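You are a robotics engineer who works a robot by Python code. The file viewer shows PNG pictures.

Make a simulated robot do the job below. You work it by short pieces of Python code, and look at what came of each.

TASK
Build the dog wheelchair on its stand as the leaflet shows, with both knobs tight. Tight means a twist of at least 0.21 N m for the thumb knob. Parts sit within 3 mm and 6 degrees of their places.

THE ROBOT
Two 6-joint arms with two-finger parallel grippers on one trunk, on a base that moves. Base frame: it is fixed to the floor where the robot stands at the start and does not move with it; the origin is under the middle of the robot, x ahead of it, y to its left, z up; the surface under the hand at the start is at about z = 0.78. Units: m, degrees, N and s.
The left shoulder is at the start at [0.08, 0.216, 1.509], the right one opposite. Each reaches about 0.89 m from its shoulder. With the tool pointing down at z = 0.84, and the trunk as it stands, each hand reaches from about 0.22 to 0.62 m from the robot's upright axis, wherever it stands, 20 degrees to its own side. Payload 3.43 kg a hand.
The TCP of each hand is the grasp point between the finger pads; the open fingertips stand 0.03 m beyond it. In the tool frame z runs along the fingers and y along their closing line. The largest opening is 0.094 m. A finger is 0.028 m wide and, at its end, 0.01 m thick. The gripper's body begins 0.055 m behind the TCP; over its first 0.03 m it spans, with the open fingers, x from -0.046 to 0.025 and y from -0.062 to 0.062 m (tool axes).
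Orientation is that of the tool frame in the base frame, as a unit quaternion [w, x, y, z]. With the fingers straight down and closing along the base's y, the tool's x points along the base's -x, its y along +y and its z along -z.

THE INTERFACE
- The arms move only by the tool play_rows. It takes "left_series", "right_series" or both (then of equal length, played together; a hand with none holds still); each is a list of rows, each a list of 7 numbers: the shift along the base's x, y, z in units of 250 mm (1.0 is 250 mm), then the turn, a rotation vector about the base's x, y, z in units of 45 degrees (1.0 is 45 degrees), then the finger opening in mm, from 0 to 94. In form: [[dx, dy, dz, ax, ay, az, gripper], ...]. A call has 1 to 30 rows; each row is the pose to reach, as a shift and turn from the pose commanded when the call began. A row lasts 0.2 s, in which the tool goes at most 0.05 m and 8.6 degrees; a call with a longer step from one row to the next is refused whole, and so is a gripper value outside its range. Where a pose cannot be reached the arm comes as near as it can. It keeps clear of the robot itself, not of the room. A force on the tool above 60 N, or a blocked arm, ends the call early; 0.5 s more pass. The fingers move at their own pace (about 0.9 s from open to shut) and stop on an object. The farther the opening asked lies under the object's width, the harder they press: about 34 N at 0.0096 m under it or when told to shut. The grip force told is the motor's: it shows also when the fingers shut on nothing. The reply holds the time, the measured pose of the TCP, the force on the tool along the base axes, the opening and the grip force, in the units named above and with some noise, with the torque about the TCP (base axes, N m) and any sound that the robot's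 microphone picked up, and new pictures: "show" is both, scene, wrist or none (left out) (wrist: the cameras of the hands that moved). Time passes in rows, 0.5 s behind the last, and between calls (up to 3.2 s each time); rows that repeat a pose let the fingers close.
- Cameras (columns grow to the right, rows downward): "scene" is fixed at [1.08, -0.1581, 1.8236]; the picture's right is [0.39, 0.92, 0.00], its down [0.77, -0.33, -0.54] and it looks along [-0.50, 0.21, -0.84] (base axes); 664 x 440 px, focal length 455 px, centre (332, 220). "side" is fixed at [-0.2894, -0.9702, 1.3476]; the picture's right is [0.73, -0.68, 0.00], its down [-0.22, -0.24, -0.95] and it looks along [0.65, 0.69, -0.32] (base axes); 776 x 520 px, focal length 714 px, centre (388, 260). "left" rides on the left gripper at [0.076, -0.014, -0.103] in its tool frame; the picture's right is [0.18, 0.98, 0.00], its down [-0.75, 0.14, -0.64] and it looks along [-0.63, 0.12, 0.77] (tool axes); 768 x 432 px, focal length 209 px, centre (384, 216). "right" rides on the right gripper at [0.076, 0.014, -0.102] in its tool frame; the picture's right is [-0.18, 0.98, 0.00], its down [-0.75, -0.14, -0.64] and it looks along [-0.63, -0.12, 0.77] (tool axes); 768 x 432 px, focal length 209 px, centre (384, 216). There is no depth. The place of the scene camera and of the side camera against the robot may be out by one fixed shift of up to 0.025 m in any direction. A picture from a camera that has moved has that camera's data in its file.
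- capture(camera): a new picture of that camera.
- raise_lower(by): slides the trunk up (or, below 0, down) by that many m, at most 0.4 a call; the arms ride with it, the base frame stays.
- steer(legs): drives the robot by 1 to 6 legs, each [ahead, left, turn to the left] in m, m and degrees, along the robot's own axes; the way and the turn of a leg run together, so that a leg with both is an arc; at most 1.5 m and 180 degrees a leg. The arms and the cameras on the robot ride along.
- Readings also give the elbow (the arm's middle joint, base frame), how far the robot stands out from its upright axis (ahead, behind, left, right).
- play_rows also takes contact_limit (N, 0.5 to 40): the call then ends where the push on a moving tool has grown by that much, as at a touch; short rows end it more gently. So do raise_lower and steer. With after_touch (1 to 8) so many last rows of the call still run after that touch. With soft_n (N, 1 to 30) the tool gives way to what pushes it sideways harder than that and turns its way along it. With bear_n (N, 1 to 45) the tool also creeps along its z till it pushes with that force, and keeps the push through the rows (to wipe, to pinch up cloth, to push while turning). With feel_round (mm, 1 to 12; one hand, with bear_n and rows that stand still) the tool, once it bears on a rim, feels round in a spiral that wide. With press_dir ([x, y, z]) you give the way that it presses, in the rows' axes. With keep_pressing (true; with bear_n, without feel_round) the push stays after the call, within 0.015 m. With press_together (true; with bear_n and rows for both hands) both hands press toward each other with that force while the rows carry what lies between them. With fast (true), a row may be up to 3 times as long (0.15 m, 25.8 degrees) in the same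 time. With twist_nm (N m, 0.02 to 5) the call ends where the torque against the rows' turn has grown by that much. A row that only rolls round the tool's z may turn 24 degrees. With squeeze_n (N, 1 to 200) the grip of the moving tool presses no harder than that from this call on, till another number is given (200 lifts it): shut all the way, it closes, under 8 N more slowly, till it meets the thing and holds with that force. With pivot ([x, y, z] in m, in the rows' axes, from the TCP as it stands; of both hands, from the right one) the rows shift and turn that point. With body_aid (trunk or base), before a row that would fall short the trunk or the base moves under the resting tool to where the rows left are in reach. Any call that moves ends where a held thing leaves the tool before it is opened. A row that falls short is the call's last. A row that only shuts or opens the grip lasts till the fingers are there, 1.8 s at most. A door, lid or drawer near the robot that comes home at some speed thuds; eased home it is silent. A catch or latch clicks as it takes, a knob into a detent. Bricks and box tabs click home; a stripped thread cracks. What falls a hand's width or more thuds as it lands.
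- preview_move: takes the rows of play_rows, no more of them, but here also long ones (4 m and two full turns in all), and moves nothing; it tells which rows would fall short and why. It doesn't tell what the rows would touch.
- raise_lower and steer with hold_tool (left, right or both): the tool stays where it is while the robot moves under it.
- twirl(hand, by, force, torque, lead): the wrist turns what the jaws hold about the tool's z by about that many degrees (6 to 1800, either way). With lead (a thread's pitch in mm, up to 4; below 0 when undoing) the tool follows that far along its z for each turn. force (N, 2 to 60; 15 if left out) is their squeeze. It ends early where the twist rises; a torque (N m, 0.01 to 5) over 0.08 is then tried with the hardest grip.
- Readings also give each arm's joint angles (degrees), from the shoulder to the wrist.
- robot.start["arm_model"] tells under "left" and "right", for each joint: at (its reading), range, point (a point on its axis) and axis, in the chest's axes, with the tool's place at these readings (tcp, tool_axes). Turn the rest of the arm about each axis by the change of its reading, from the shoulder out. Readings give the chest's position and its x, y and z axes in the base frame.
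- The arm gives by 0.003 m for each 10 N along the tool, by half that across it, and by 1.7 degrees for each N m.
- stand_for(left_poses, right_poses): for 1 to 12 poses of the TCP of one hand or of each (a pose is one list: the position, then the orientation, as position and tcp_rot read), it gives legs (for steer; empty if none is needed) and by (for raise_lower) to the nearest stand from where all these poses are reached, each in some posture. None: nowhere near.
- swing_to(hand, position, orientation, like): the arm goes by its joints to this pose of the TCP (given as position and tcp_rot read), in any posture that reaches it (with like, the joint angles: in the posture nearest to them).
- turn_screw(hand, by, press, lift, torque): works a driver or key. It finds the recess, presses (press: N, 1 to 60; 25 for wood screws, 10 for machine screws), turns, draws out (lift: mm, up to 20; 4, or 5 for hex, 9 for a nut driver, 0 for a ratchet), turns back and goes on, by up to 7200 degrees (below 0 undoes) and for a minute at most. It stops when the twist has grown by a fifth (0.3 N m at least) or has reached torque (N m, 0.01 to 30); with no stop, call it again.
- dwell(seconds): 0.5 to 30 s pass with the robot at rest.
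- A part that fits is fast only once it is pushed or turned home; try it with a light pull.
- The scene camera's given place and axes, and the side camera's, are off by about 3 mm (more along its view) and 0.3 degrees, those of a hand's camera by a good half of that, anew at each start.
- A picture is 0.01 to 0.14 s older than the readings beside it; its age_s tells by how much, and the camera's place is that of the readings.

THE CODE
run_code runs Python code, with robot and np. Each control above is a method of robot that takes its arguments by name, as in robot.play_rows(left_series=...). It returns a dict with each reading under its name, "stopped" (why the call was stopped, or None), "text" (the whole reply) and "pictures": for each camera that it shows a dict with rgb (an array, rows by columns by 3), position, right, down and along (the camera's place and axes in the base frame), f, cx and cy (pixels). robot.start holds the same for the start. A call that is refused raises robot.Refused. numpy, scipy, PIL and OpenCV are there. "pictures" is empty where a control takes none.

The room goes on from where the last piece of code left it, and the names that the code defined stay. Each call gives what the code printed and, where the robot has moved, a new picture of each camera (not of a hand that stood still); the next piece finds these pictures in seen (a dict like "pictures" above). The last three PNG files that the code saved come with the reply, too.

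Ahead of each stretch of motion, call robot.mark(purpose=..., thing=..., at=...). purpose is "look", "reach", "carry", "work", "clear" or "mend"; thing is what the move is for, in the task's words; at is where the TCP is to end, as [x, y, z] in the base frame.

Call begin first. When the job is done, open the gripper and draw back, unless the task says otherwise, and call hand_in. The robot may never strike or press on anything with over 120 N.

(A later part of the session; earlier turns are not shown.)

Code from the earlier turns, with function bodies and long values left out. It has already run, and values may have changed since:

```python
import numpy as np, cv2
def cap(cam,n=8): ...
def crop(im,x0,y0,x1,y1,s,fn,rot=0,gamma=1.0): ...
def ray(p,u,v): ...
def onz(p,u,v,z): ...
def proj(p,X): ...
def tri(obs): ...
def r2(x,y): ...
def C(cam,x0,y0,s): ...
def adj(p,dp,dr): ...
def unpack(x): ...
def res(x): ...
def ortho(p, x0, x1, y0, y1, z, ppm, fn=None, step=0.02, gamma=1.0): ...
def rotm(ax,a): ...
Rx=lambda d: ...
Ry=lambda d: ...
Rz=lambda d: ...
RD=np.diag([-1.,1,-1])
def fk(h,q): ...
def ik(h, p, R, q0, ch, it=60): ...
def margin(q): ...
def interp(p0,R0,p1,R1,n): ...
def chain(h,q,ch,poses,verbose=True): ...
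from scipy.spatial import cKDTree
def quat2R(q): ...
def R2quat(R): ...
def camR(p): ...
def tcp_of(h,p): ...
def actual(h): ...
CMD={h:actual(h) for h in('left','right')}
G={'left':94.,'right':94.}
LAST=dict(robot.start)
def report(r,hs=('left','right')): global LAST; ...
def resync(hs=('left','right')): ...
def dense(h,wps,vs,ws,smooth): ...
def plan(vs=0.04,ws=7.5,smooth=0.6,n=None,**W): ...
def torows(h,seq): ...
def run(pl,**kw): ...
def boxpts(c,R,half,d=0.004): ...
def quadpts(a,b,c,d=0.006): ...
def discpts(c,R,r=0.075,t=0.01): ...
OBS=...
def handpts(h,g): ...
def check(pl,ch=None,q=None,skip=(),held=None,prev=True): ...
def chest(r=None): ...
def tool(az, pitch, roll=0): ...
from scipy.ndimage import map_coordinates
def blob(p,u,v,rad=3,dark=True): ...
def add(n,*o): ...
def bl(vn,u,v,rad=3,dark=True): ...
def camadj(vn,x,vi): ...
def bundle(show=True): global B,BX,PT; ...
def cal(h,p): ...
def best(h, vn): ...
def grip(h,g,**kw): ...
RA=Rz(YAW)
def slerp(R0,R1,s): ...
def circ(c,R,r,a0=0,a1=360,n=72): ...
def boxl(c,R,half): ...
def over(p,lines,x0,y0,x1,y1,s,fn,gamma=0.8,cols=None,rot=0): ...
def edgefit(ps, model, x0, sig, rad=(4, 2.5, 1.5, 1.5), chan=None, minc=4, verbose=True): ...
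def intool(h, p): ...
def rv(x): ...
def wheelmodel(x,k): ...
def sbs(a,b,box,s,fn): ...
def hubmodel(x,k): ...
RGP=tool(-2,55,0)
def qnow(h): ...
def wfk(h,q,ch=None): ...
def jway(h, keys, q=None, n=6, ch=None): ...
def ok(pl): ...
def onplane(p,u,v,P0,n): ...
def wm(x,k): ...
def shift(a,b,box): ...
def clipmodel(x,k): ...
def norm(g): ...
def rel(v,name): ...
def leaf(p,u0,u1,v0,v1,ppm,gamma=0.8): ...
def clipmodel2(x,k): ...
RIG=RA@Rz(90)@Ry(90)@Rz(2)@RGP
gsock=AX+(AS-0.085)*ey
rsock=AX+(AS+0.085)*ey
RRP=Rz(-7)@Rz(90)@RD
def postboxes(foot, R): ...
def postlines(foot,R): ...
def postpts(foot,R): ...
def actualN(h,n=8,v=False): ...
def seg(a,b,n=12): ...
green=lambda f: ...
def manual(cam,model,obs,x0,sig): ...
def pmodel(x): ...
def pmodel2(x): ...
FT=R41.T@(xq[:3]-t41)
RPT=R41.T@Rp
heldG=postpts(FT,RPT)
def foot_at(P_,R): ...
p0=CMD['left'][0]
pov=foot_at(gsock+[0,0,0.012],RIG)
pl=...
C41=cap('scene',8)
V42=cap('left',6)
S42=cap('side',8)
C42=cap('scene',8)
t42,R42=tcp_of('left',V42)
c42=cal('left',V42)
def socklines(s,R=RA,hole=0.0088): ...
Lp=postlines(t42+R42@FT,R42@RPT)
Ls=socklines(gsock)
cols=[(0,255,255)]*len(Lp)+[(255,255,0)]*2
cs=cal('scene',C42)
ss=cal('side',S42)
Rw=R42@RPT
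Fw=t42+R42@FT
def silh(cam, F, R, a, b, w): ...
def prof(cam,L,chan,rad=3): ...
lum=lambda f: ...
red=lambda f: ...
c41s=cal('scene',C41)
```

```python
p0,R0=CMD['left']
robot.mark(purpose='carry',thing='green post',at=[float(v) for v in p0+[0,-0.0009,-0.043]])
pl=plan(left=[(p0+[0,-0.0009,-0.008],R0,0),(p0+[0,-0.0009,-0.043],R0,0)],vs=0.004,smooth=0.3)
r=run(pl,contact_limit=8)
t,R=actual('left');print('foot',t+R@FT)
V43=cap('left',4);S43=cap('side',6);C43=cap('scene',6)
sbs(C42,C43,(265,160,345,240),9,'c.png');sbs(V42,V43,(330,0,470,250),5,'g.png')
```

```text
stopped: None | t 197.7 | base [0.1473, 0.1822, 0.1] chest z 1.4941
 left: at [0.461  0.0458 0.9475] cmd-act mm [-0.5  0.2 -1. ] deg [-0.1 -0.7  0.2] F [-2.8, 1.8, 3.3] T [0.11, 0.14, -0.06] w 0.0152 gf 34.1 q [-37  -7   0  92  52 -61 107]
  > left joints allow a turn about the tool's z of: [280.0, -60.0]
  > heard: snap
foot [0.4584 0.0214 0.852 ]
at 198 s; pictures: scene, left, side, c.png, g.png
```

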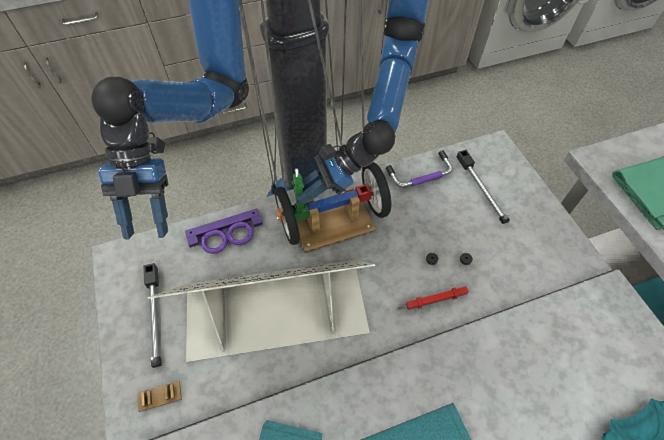

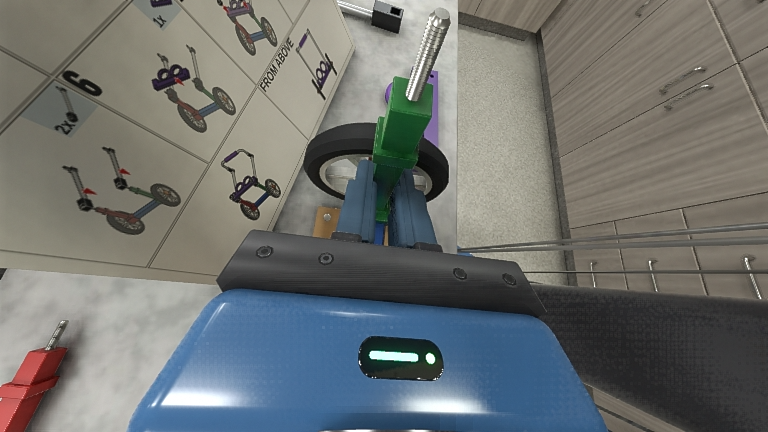

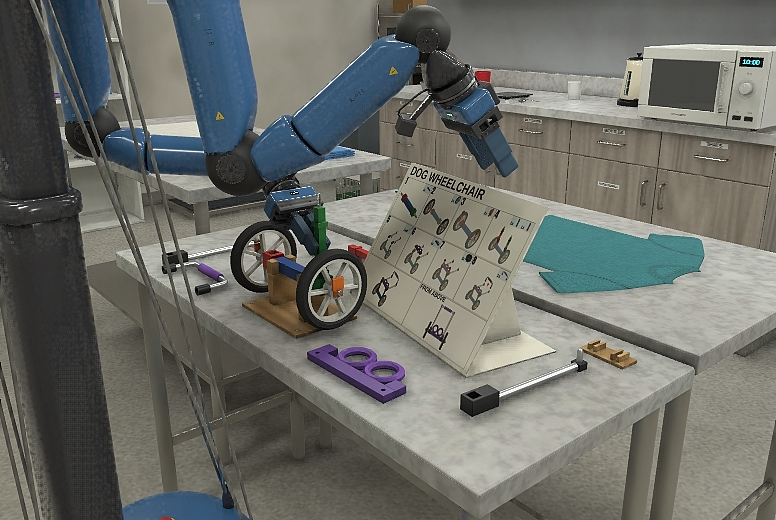

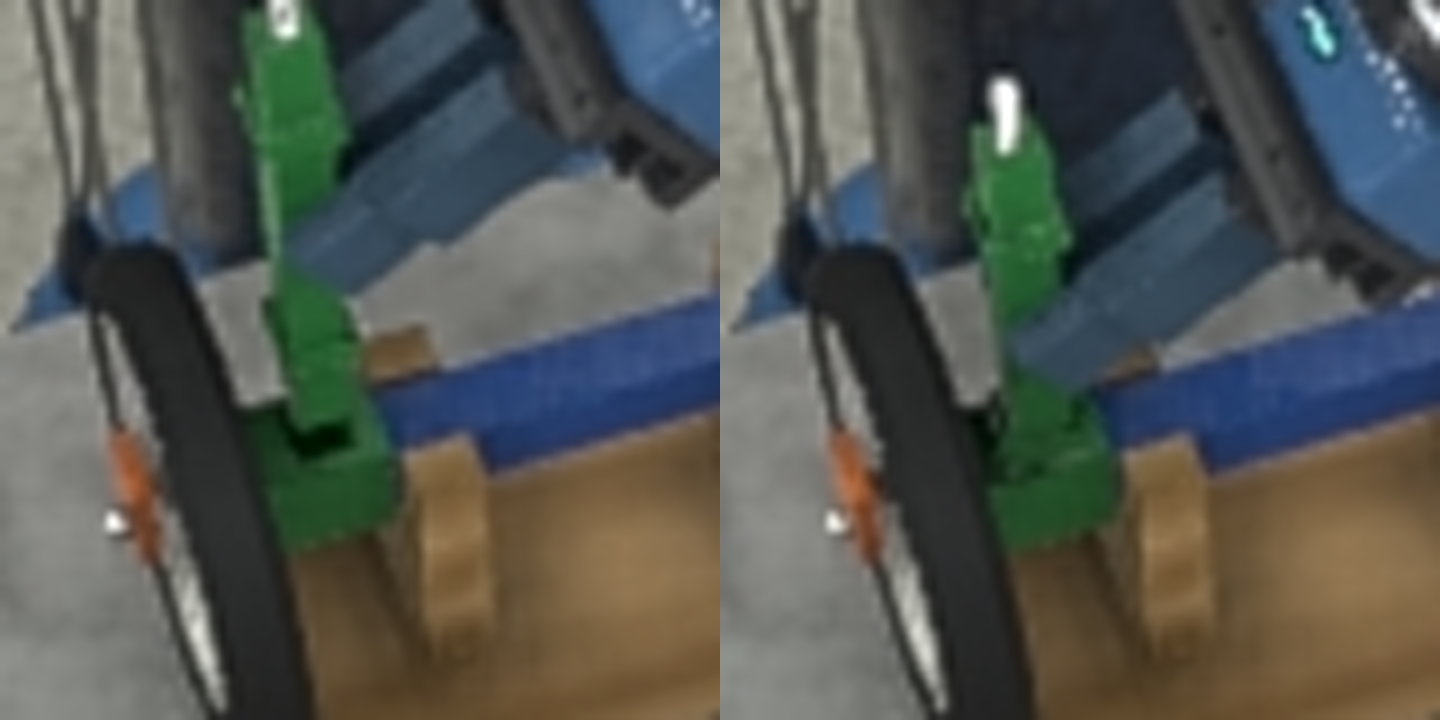

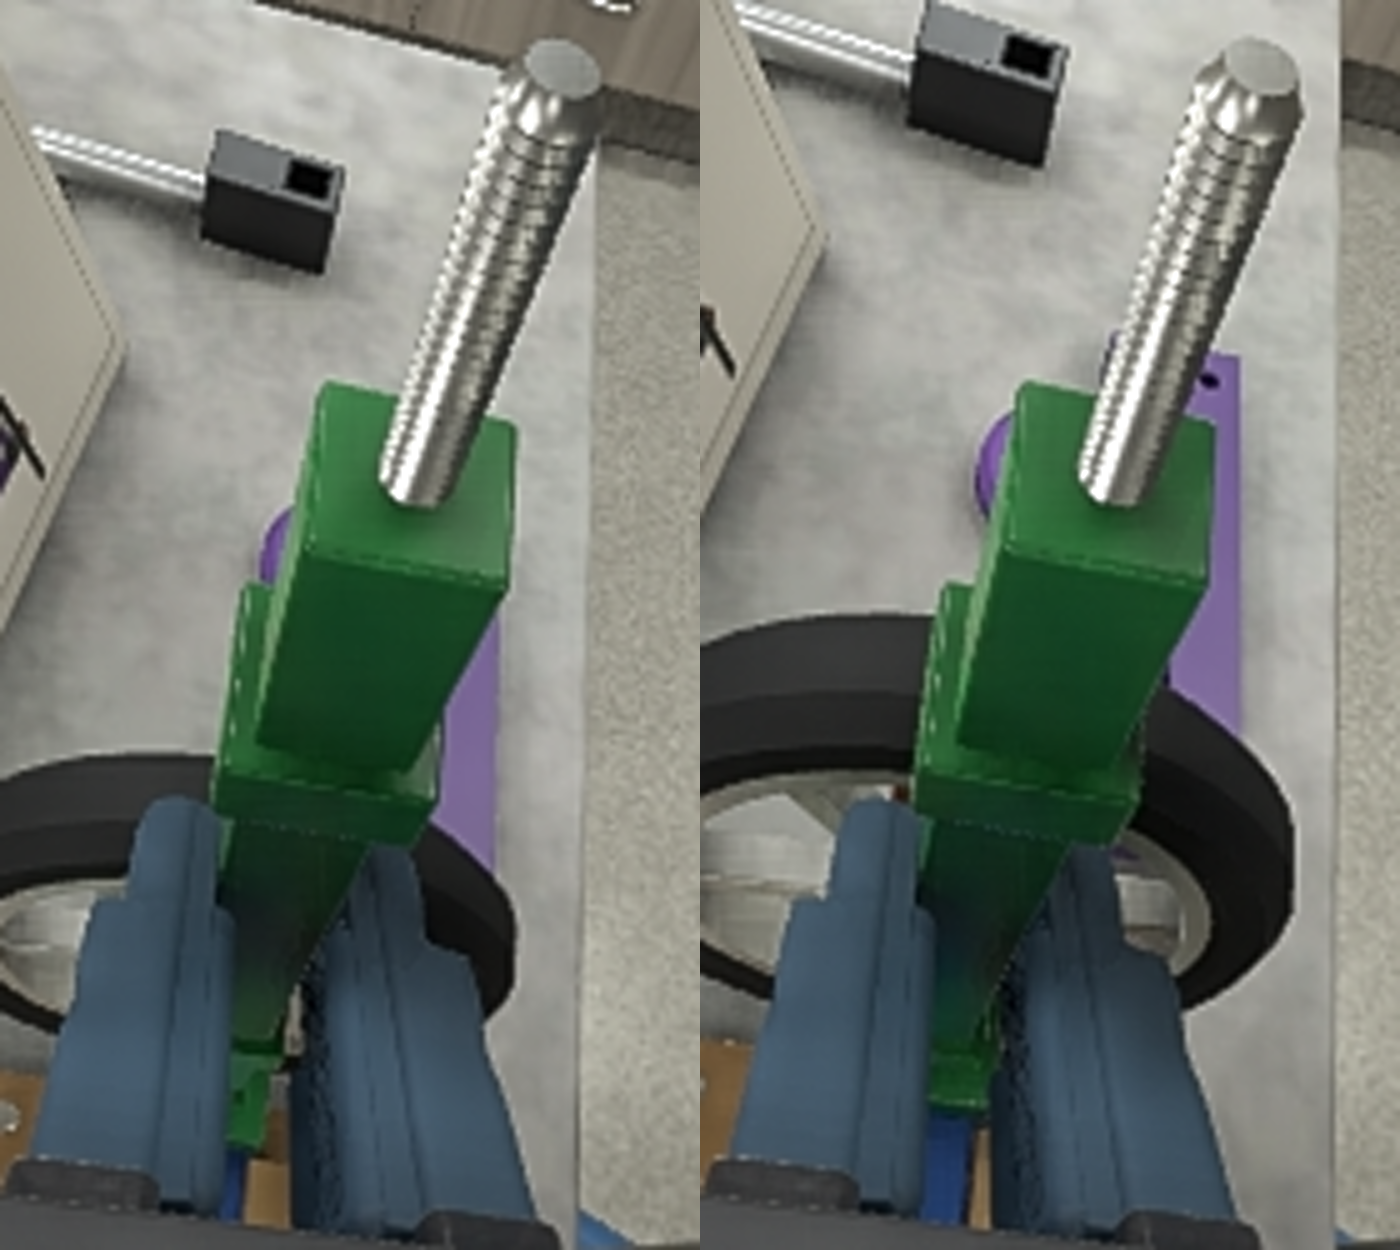

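```python
gfoot=np.array([0.4590,0.0218,0.852]);OBS['gpost']=postpts(gfoot,RA)
p0,R0=CMD['left']
rpre=np.array([0.770,0.235,0.985])
G['left']=38
pl=plan(left=[(p0-0.06*R0[:,2],R0,38,0.7),((0.54,0.20,1.02),slerp(RIG,RRP,0.35),40),((0.68,0.25,1.01),slerp(RIG,RRP,0.8),44),(rpre,RRP,44,0.7)])
G['left']=0
check(pl)
ch=chest();ch[2]-=0.12
q=chain('left',np.array([-18,35,40,0,-80,104.]),ch,[('pre',rpre-[0,0,0.12],RRP),('g',(0.765,0.184,0.811),RRP)])
```

```text
left 15 rows; margin 11 (row 9, joint 4) err 0.0000 end q [-17  37  53   0 -90 100] near(mm,row): {('hand', 'wheelR'): (22, 0), ('hand', 'gpost'): (11, 0)}
every row is in reach
left pre        q [-17  37  53   0 -90 100] margin 25 err 0.000 elbow [0.47 0.33 1.11] wrist [0.77 0.23 1.07]
left g          q [-22  46  26   0 -72 105] margin 24 err 0.000 elbow [0.5  0.29 1.15] wrist [0.77 0.18 1.02]
at 198 s; pictures: scene, side
```

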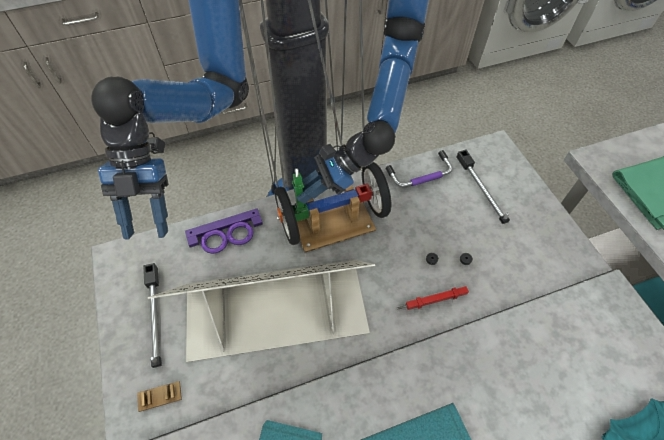

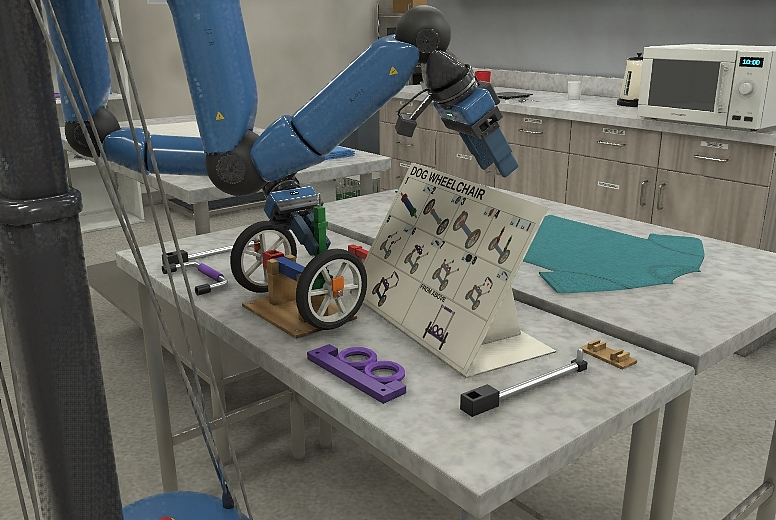

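```python
ch=chest();ch[2]-=0.12
check({'right':[(CMD['right'][0]-[0,0,0.12],CMD['right'][1],50)]},ch=ch,prev=False)
robot.mark(purpose='clear',thing='green post',at=[float(v) for v in p0-0.06*R0[:,2]])
r=grip('left',38)
robot.mark(purpose='reach',thing='red post',at=[0.765,0.184,0.811])
r=run(pl)
if not r['stopped']:
    z0=r['chest position'][2]
    r=robot.raise_lower(by=-0.12);dz=r['chest position'][2]-z0
    for h in CMD: CMD[h]=(CMD[h][0]+[0,0,dz],CMD[h][1])
    report(r)
V44=cap('left',4);C44=cap('scene',6);c44=cal('left',V44)
Rr=Rz(-7)@Rx(90)
fr=np.array([0.783,0.33,0.7903])
over(c44,postlines(fr,Rr),250,0,520,260,5,'g.png')
```

```text
right 1 rows; margin 16 (row 0, joint 4) err 0.0000 end q [ 46   0 130  15 -99 -20] near(mm,row): {}
stopped: None | t 199.3 | base [0.1474, 0.1821, 0.1] chest z 1.4931
 left: at [0.4612 0.0457 0.9472] cmd-act mm [-0.7  0.2 -0.7] deg [-0.1 -0.7  0.2] F [0.8, -1.1, 0.1] T [0.04, 0.0, 0.0] w 0.0381 gf 0.0 q [-37  -7   0  93  52 -61 107]
  > left joints allow a turn about the tool's z of: [280.0, -60.0]
stopped: None | t 202.6 | base [0.1474, 0.1821, 0.1] chest z 1.4933
 left: at [0.7722 0.2368 0.9855] cmd-act mm [-2.2 -1.8 -0.5] deg [ 0.  -0.3  0. ] F [0.0, -0.2, 0.5] T [-0.02, 0.01, 0.02] w 0.0432 gf 0.2 q [-16  37   0  53   0 -91  99]
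  > left joints allow a turn about the tool's z of: [270.0, -70.0]
stopped: None | t 204.7 | base [0.1474, 0.1821, 0.1] chest z 1.374
 left: at [0.7717 0.2364 0.8655] cmd-act mm [-1.7 -1.4  0.2] deg [ 0.1 -0.3  0. ] F [-0.4, -0.1, 0.0] T [0.01, -0.02, -0.02] w 0.0432 gf 0.0 q [-16  37   0  53   0 -90  99]
 right: at [ 0.5469 -0.2908  1.0195] cmd-act mm [ 0.7 -0.5 -0.1] deg [0.  0.1 0.2] F [0.2, -0.2, 0.3] T [0.0, 0.01, 0.0] w 0.0498 gf 0.1 q [ 46   0   0 130  15 -99 -20]
at 205 s; pictures: scene, right, left, side, g.png
```

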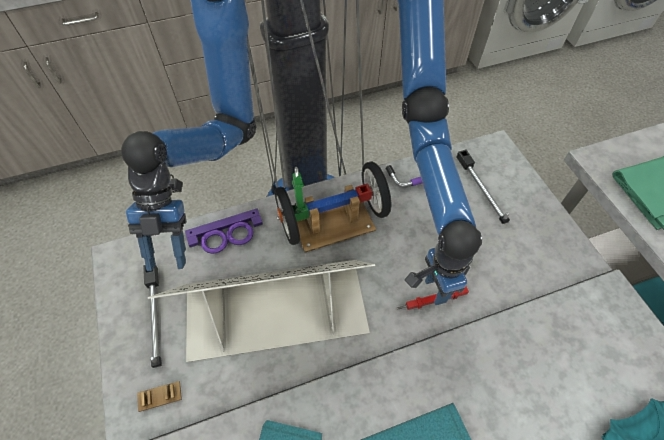

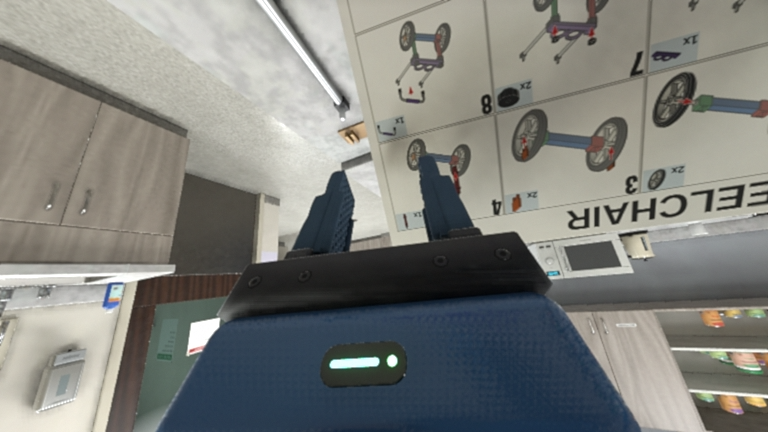

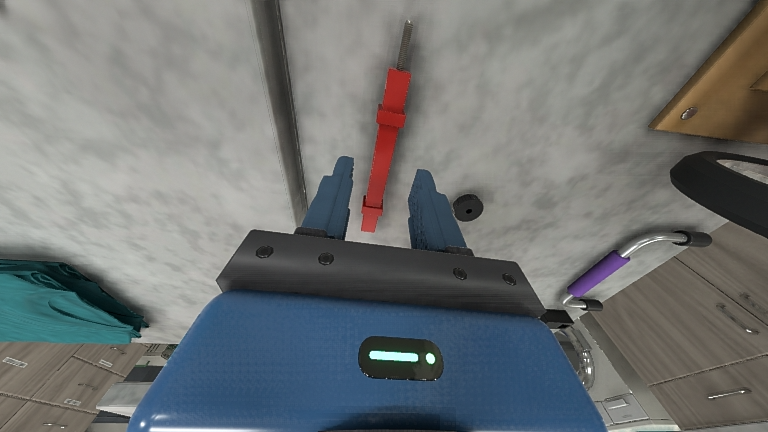

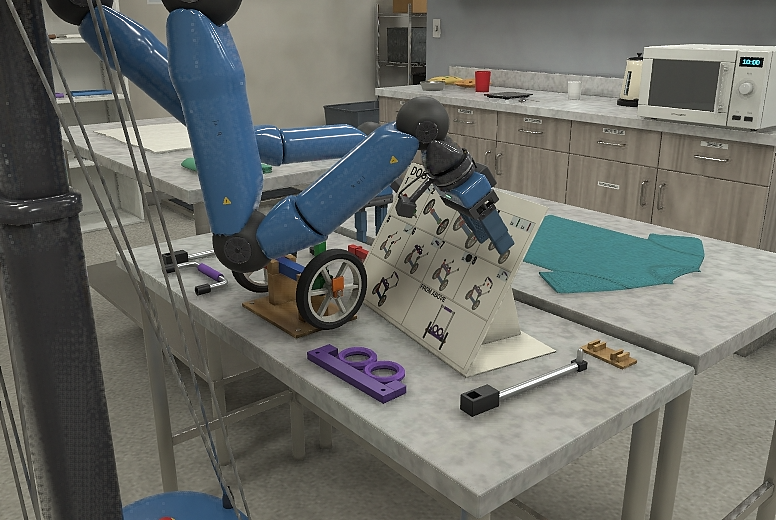

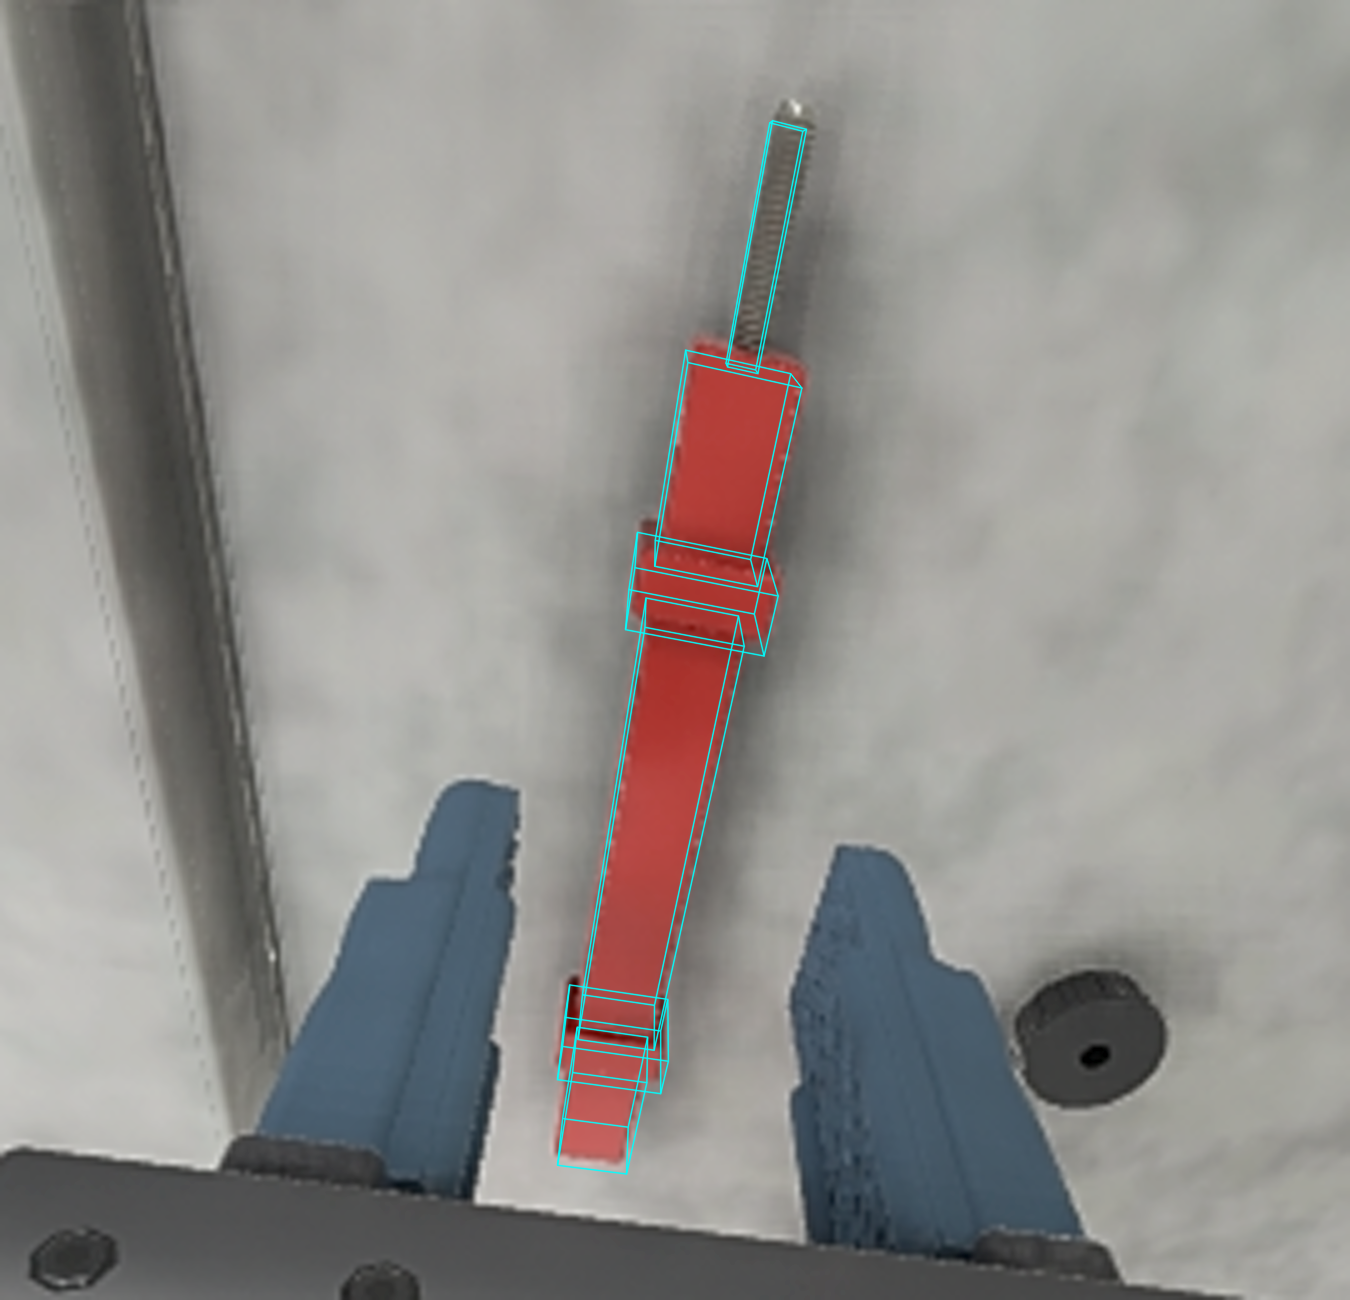

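```python
print(Rr)
redc=lambda f:f[...,0]-0.5*(f[...,1]+f[...,2])
o=np.array([(694,336),(808,364),(642,520),(627,612),(768,640),(555,1152),(625,1163),(567,978)])/5+[250,0]
# Rr: x across (+x), y up, z towards the stud
def pm3(x):
    R=Rz(x[3])@Rx(90);w,c=0.0078,0.0108
    P_=np.array([(w,w,0.155),(-w,w,0.155),(c,-c,0.129),(c,c,0.120),(-c,c,0.120),(w,w,0),(-w,w,0),(c,-c,0.036)])
    return P_@R.T+x[:3]
xr=manual(c44,pm3,o,[0.783,0.33,0.790,-7],[0.004,0.004,0.0005,2]);print(xr)
Rr=Rz(xr[3])@Rx(90);fr=xr[:3]
RRP=Rz(xr[3])@Rz(90)@RD
rg=fr+0.1455*Rr[:,2];rg[2]=0.8112;print(rg)
OBS.pop('red',None)
resync(('left',))
pl=plan(left=[(rg+[0.001,0.008,0.03],RRP,40,1.5),(rg,RRP,38)],vs=0.012,smooth=0.4)
check(pl)
crop(V44,385,10,430,80,14,'g.png')
```

```text
[[ 0.9925  0.     -0.1219]
 [-0.1219  0.     -0.9925]
 [ 0.      1.      0.    ]]
resid px [[0.2, 0.5], [-0.2, 0.2], [-0.1, -1.2], [0.5, -0.3], [-0.3, -0.4], [0.1, 0.6], [-0.3, 0.2], [0.3, -0.0]]
[ 0.7837  0.3272  0.79   -7.4532]
[0.7648 0.1829 0.8112]
left 7 rows; margin 26 (row 0, joint 4) err 0.0000 end q [-22  45  29   0 -73 104] near(mm,row): {('hand', 'table'): (3, 6)}
every row is in reach
at 205 s; pictures: scene, side, g.png
```

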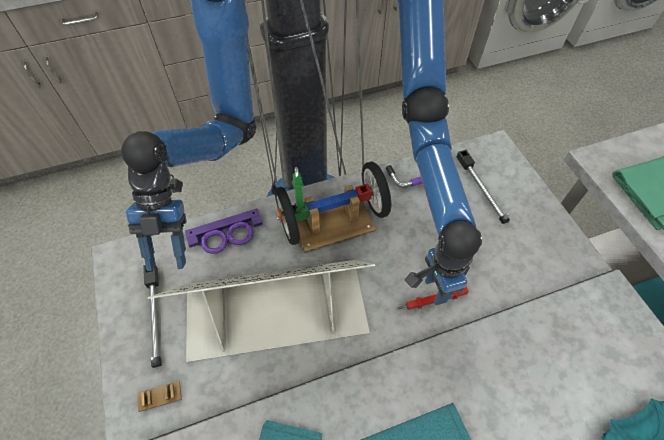

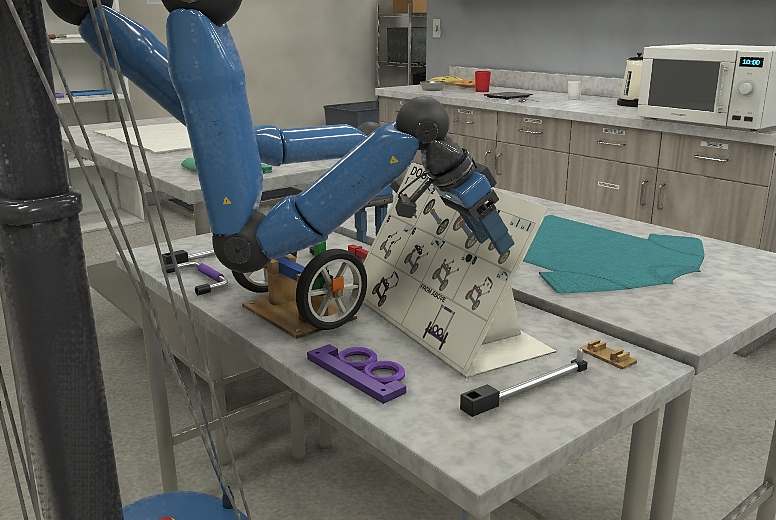

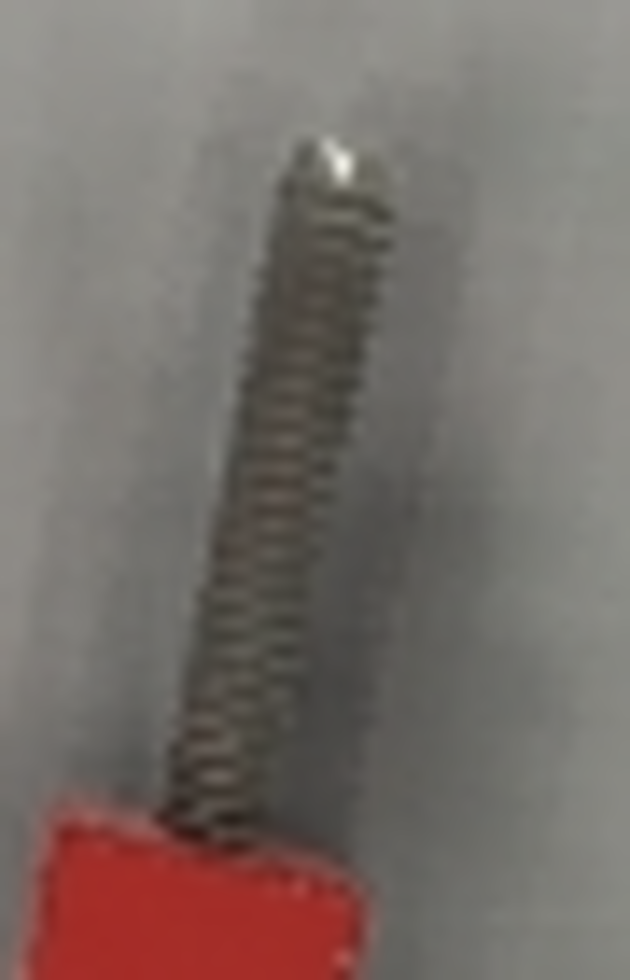

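```python
robot.mark(purpose='reach',thing='red post',at=[float(v) for v in rg])
r=run(pl,contact_limit=6)
t,R=actual('left')
if not r['stopped'] and (t-fr)@Rr[:,2]>0.1435:
    r=grip('left',0)
V45=cap('left',4);c45=cal('left',V45);t45,R45=tcp_of('left',V45)
over(c45,postlines(fr,Rr),320,80,460,260,7,'g.png')
crop(V45,320,80,460,260,7,'g2.png',gamma=0.8)
```

```text
stopped: None | t 208.8 | base [0.1474, 0.1821, 0.1] chest z 1.374
 left: at [0.7642 0.1822 0.8125] cmd-act mm [ 0.6  0.8 -1.3] deg [ 0.  -0.2  0. ] F [0.5, 0.3, -0.4] T [-0.02, 0.02, -0.03] w 0.0378 gf 0.0 q [-22  46   0  27   0 -73 104]
  > left joints allow a turn about the tool's z of: [270.0, -60.0]
stopped: None | t 209.5 | base [0.1474, 0.1821, 0.1] chest z 1.374
 left: at [0.7643 0.1821 0.8121] cmd-act mm [ 0.4  0.9 -0.9] deg [-0.  -0.2  0. ] F [-0.6, 0.3, -0.1] T [-0.01, -0.02, 0.0] w 0.0148 gf 33.7 q [-22  46   0  27   0 -73 104]
  > left joints allow a turn about the tool's z of: [270.0, -60.0]
at 210 s; pictures: scene, left, side, g.png, g2.png
```

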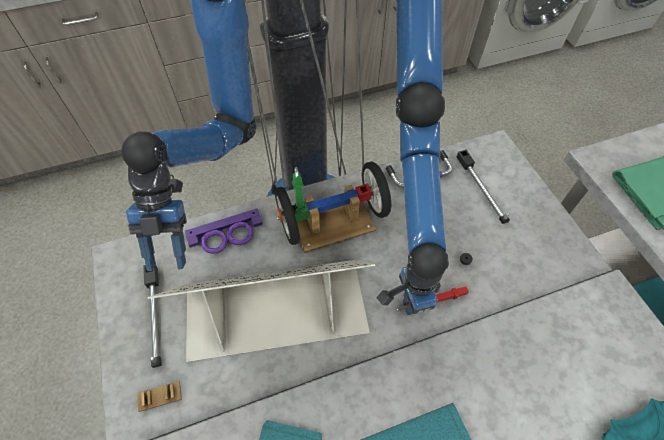

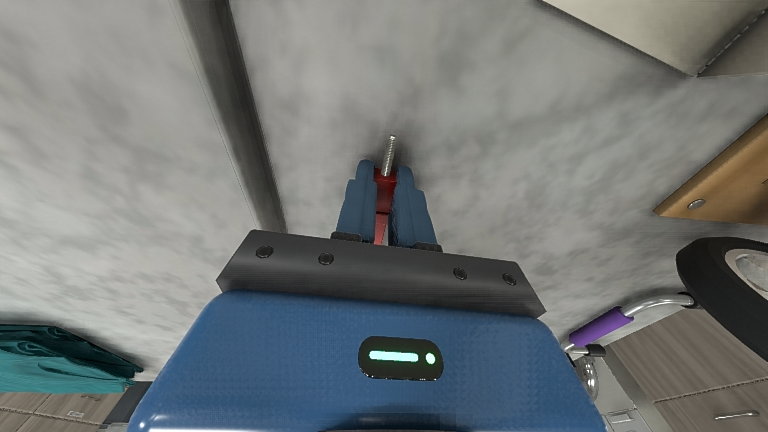

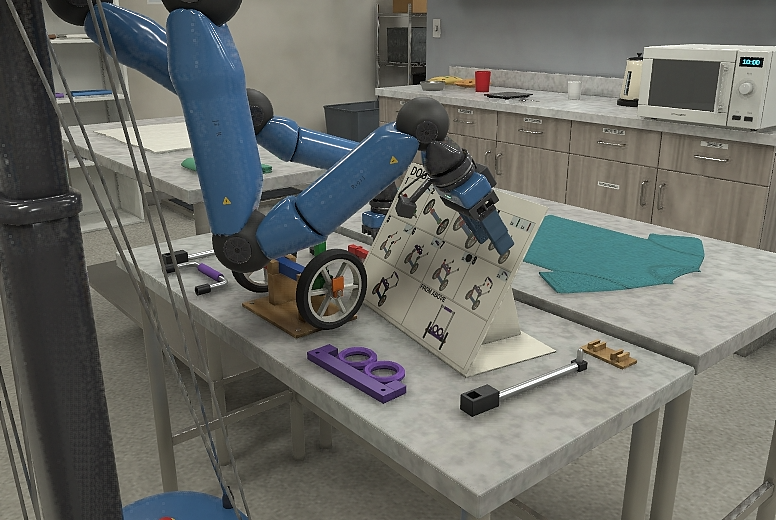

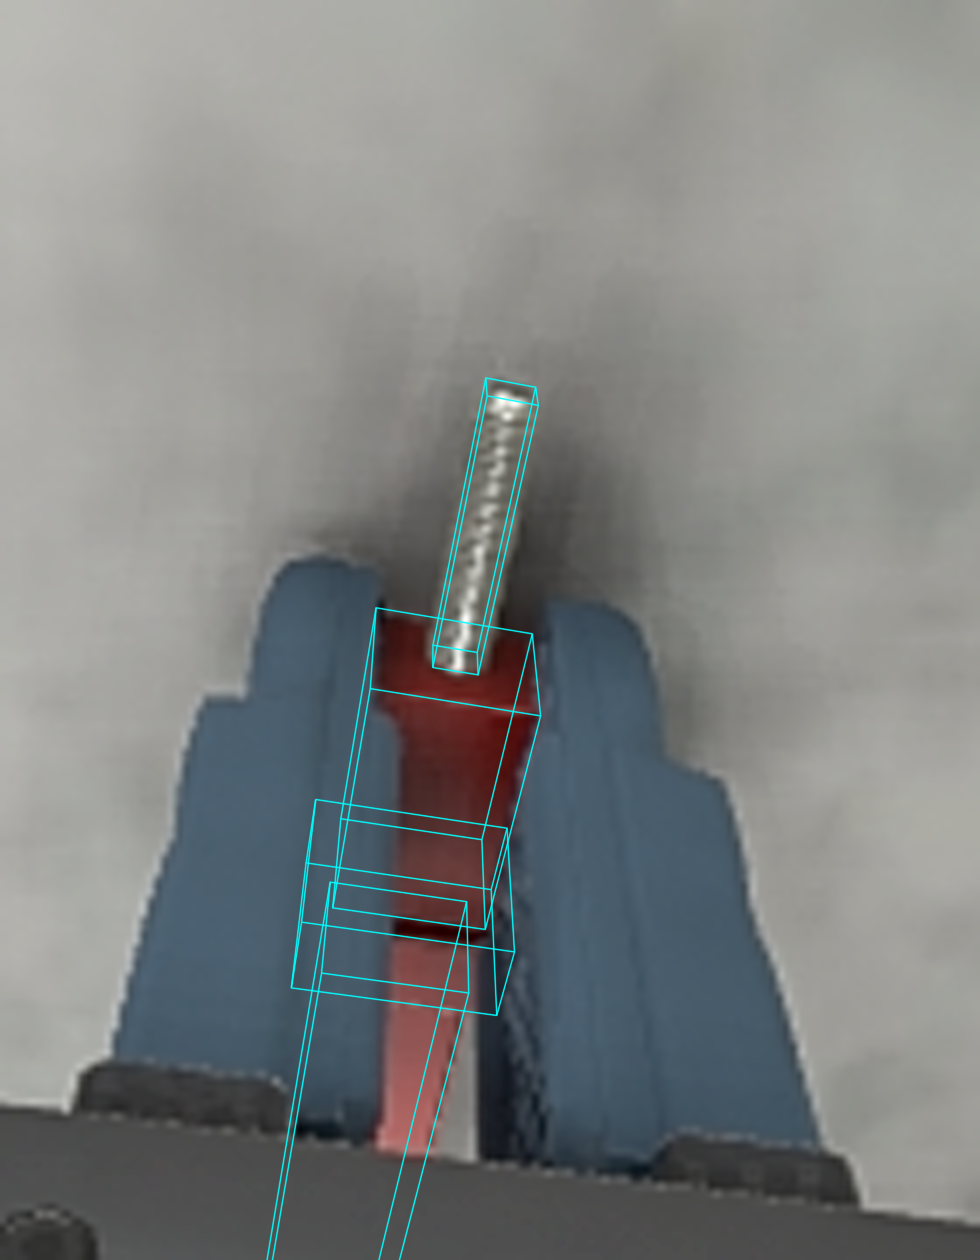

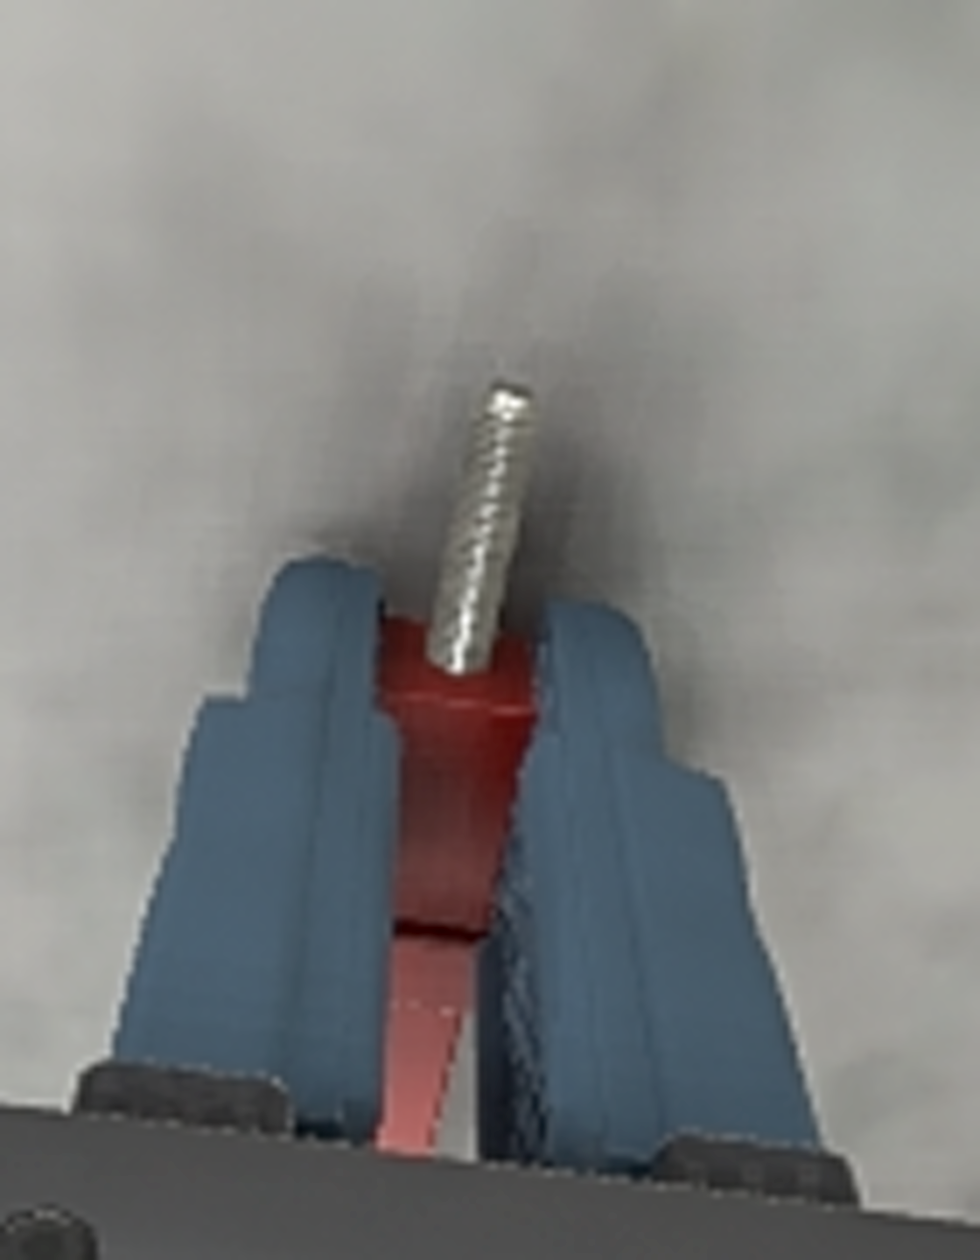

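```python
FT=R45.T@(fr-t45);RPT=R45.T@Rr;print(FT,RPT)
FT[1]=0;RPT=np.round(RPT);heldR=postpts(FT,RPT)
RIR=RA@Rx(-90)@Rz(90)@RD;print(RIR@RPT)
p0,R0=CMD['left']
robot.mark(purpose='carry',thing='red post',at=[float(v) for v in foot_at([rsock[0],rsock[1],0.852],RIR)])
pl=plan(left=[(p0+[0,0.008,0.03],R0,0,0.6),(np.array([0.74,0.235,0.875]),R0,0)],smooth=0.5)
check(pl,held={'left':heldR},prev=False)
r=run(pl)
def trunk(by,**kw):
    z0=LAST['chest position'][2]
    r=robot.raise_lower(by=by,**kw);dz=r['chest position'][2]-z0
    for h in CMD: CMD[h]=(CMD[h][0]+[0,0,dz],CMD[h][1])
    report(r);return r
if not r['stopped']: r=trunk(0.13)
V46=cap('left',4)
sbs(V45,V46,(340,110,430,260),7,'g.png')
pov=foot_at(rsock+[0,0,0.012],RIR);print(pov)
pl=plan(left=[((0.66,0.26,1.04),slerp(R0,RIR,0.35),0),((0.55,0.235,1.085),slerp(R0,RIR,0.8),0),(pov+[0.02,-0.005,0.03],RIR,0),(pov,RIR,0,0.5)])
check(pl,held={'left':heldR})
```

```text
[-0.1464 -0.0003  0.0221] [[-0.0005  0.0001  1.    ]
 [-1.      0.0029 -0.0005]
 [-0.0029 -1.      0.0001]]
[[ 0.9983  0.0576 -0.    ]
 [-0.0576  0.9983 -0.    ]
 [ 0.      0.      1.    ]]
left 5 rows; margin 18 (row 4, joint 4) err 0.0000 end q [-17  30  67   0 -97 100] near(mm,row): {('hand', 'table'): (10, 0), ('held', 'table'): (7, 0), ('hand', 'leaflet'): (33, 2)}
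stopped: None | t 210.9 | base [0.1474, 0.1821, 0.1] chest z 1.374
 left: at [0.7424 0.2379 0.8756] cmd-act mm [-2.4 -2.9 -0.6] deg [ 0.2 -0.1  0.1] F [0.4, 0.3, -0.3] T [-0.04, 0.0, 0.01] w 0.0148 gf 33.9 q [-17  31   0  66   0 -97 100]
  > left joints allow a turn about the tool's z of: [270.0, -70.0]
stopped: None | t 213.0 | base [0.1474, 0.1821, 0.1] chest z 1.5025
 left: at [0.7412 0.2361 1.0057] cmd-act mm [-1.2 -1.1 -2.2] deg [ 0.2 -0.1  0.1] F [-0.5, -0.8, -0.8] T [-0.05, -0.04, 0.01] w 0.0148 gf 34.0 q [-17  31   0  66   0 -97 100]
 right: at [ 0.5483 -0.2917  1.148 ] cmd-act mm [-0.8  0.4 -0.1] deg [-0.  -0.   0.1] F [0.3, 0.6, -0.5] T [0.01, 0.0, 0.01] w 0.0498 gf 0.2 q [ 46   0   0 130  15 -99 -20]
[0.4701 0.214  1.0404]
left 16 rows; margin 11 (row 5, joint 4) err 0.0000 end q [  5 -14  92  88 -98  78] near(mm,row): {('held', 'wheelL'): (4, 11), ('held', 'axle'): (13, 15)}
every row is in reach
at 213 s; pictures: scene, right, left, side, g.png
```

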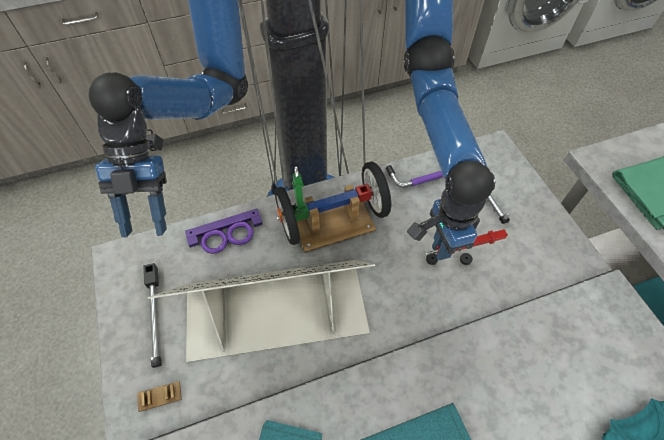

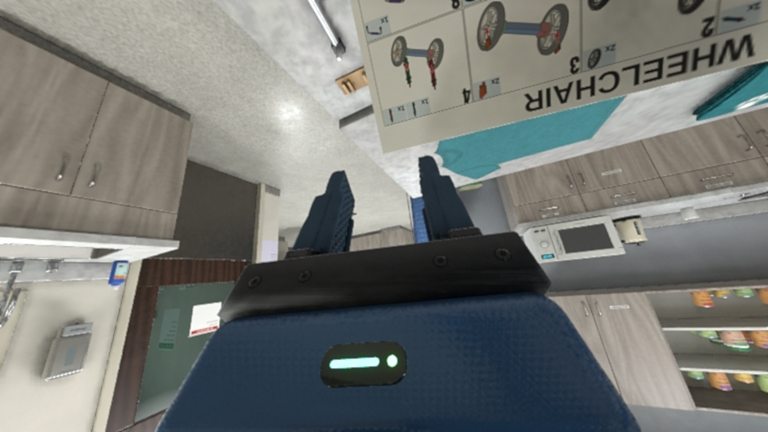

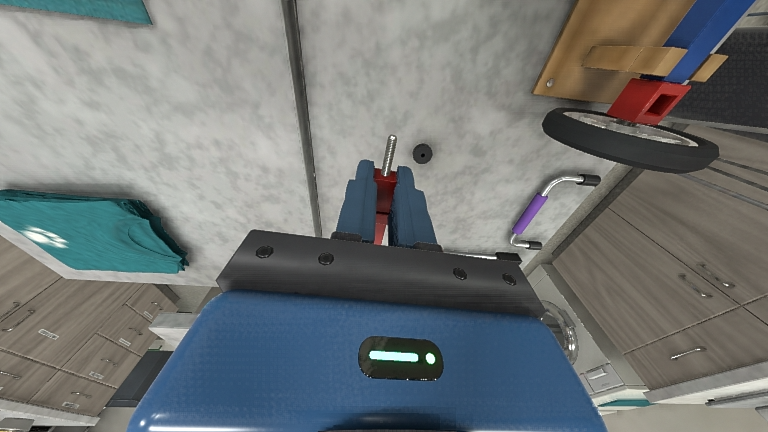

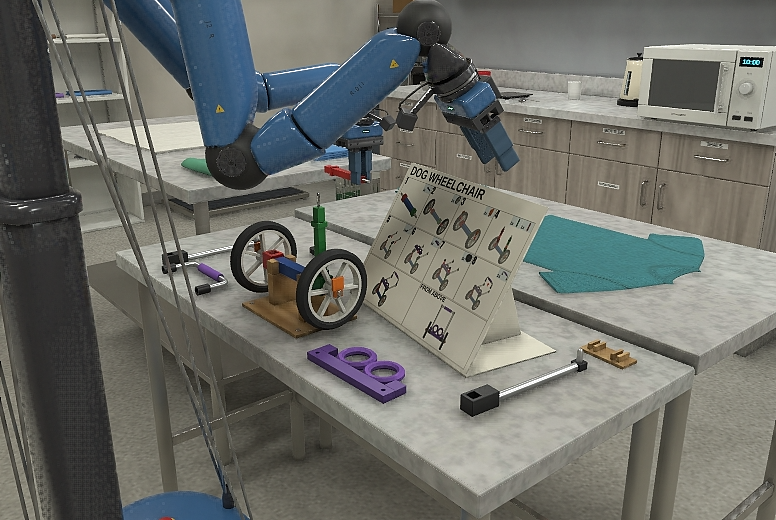

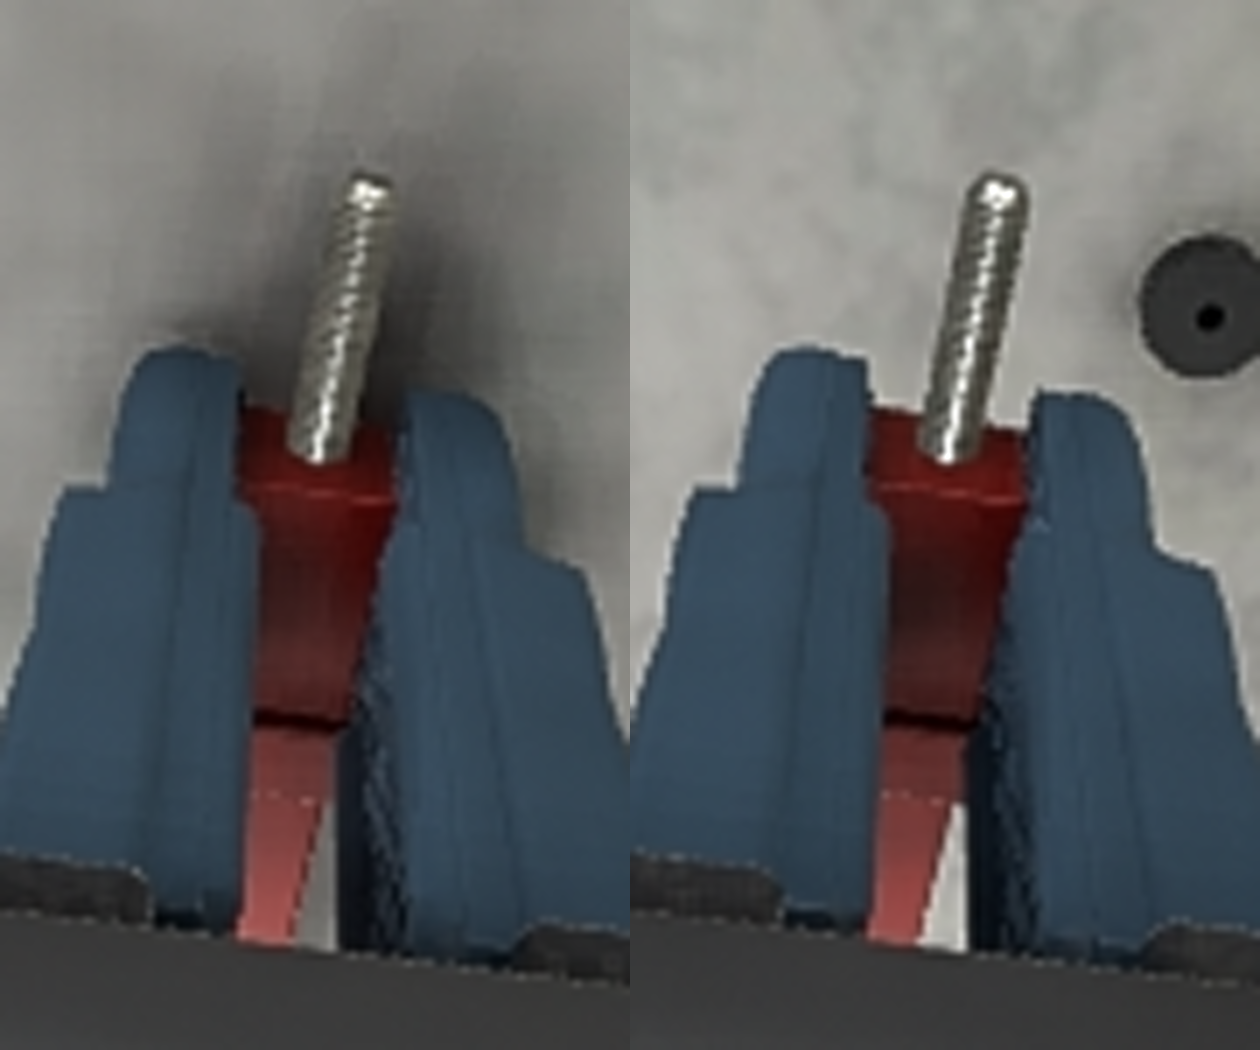

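```python
pl=plan(left=[((0.67,0.235,1.04),slerp(R0,RIR,0.5),0),((0.575,0.195,1.075),slerp(R0,RIR,0.97),0),(pov+[0.02,-0.012,0.035],RIR,0),(pov,RIR,0,0.5)])
check(pl,held={'left':heldR})
T_=cKDTree(OBS['wheelL']);print([round(T_.query(heldR@R.T+p)[0].min()*1000) for p,R,g in pl['left']])
```

```text
left 18 rows; margin 16 (row 4, joint 4) err 0.0000 end q [  5 -14  92  88 -98  78] near(mm,row): {('held', 'wheelL'): (16, 17), ('held', 'axle'): (13, 17)}
every row is in reach
[203, 195, 186, 178, 169, 160, 141, 121, 99, 78, 63, 50, 39, 28, 28, 22, 18, 16]
at 213 s; pictures: scene, side
```

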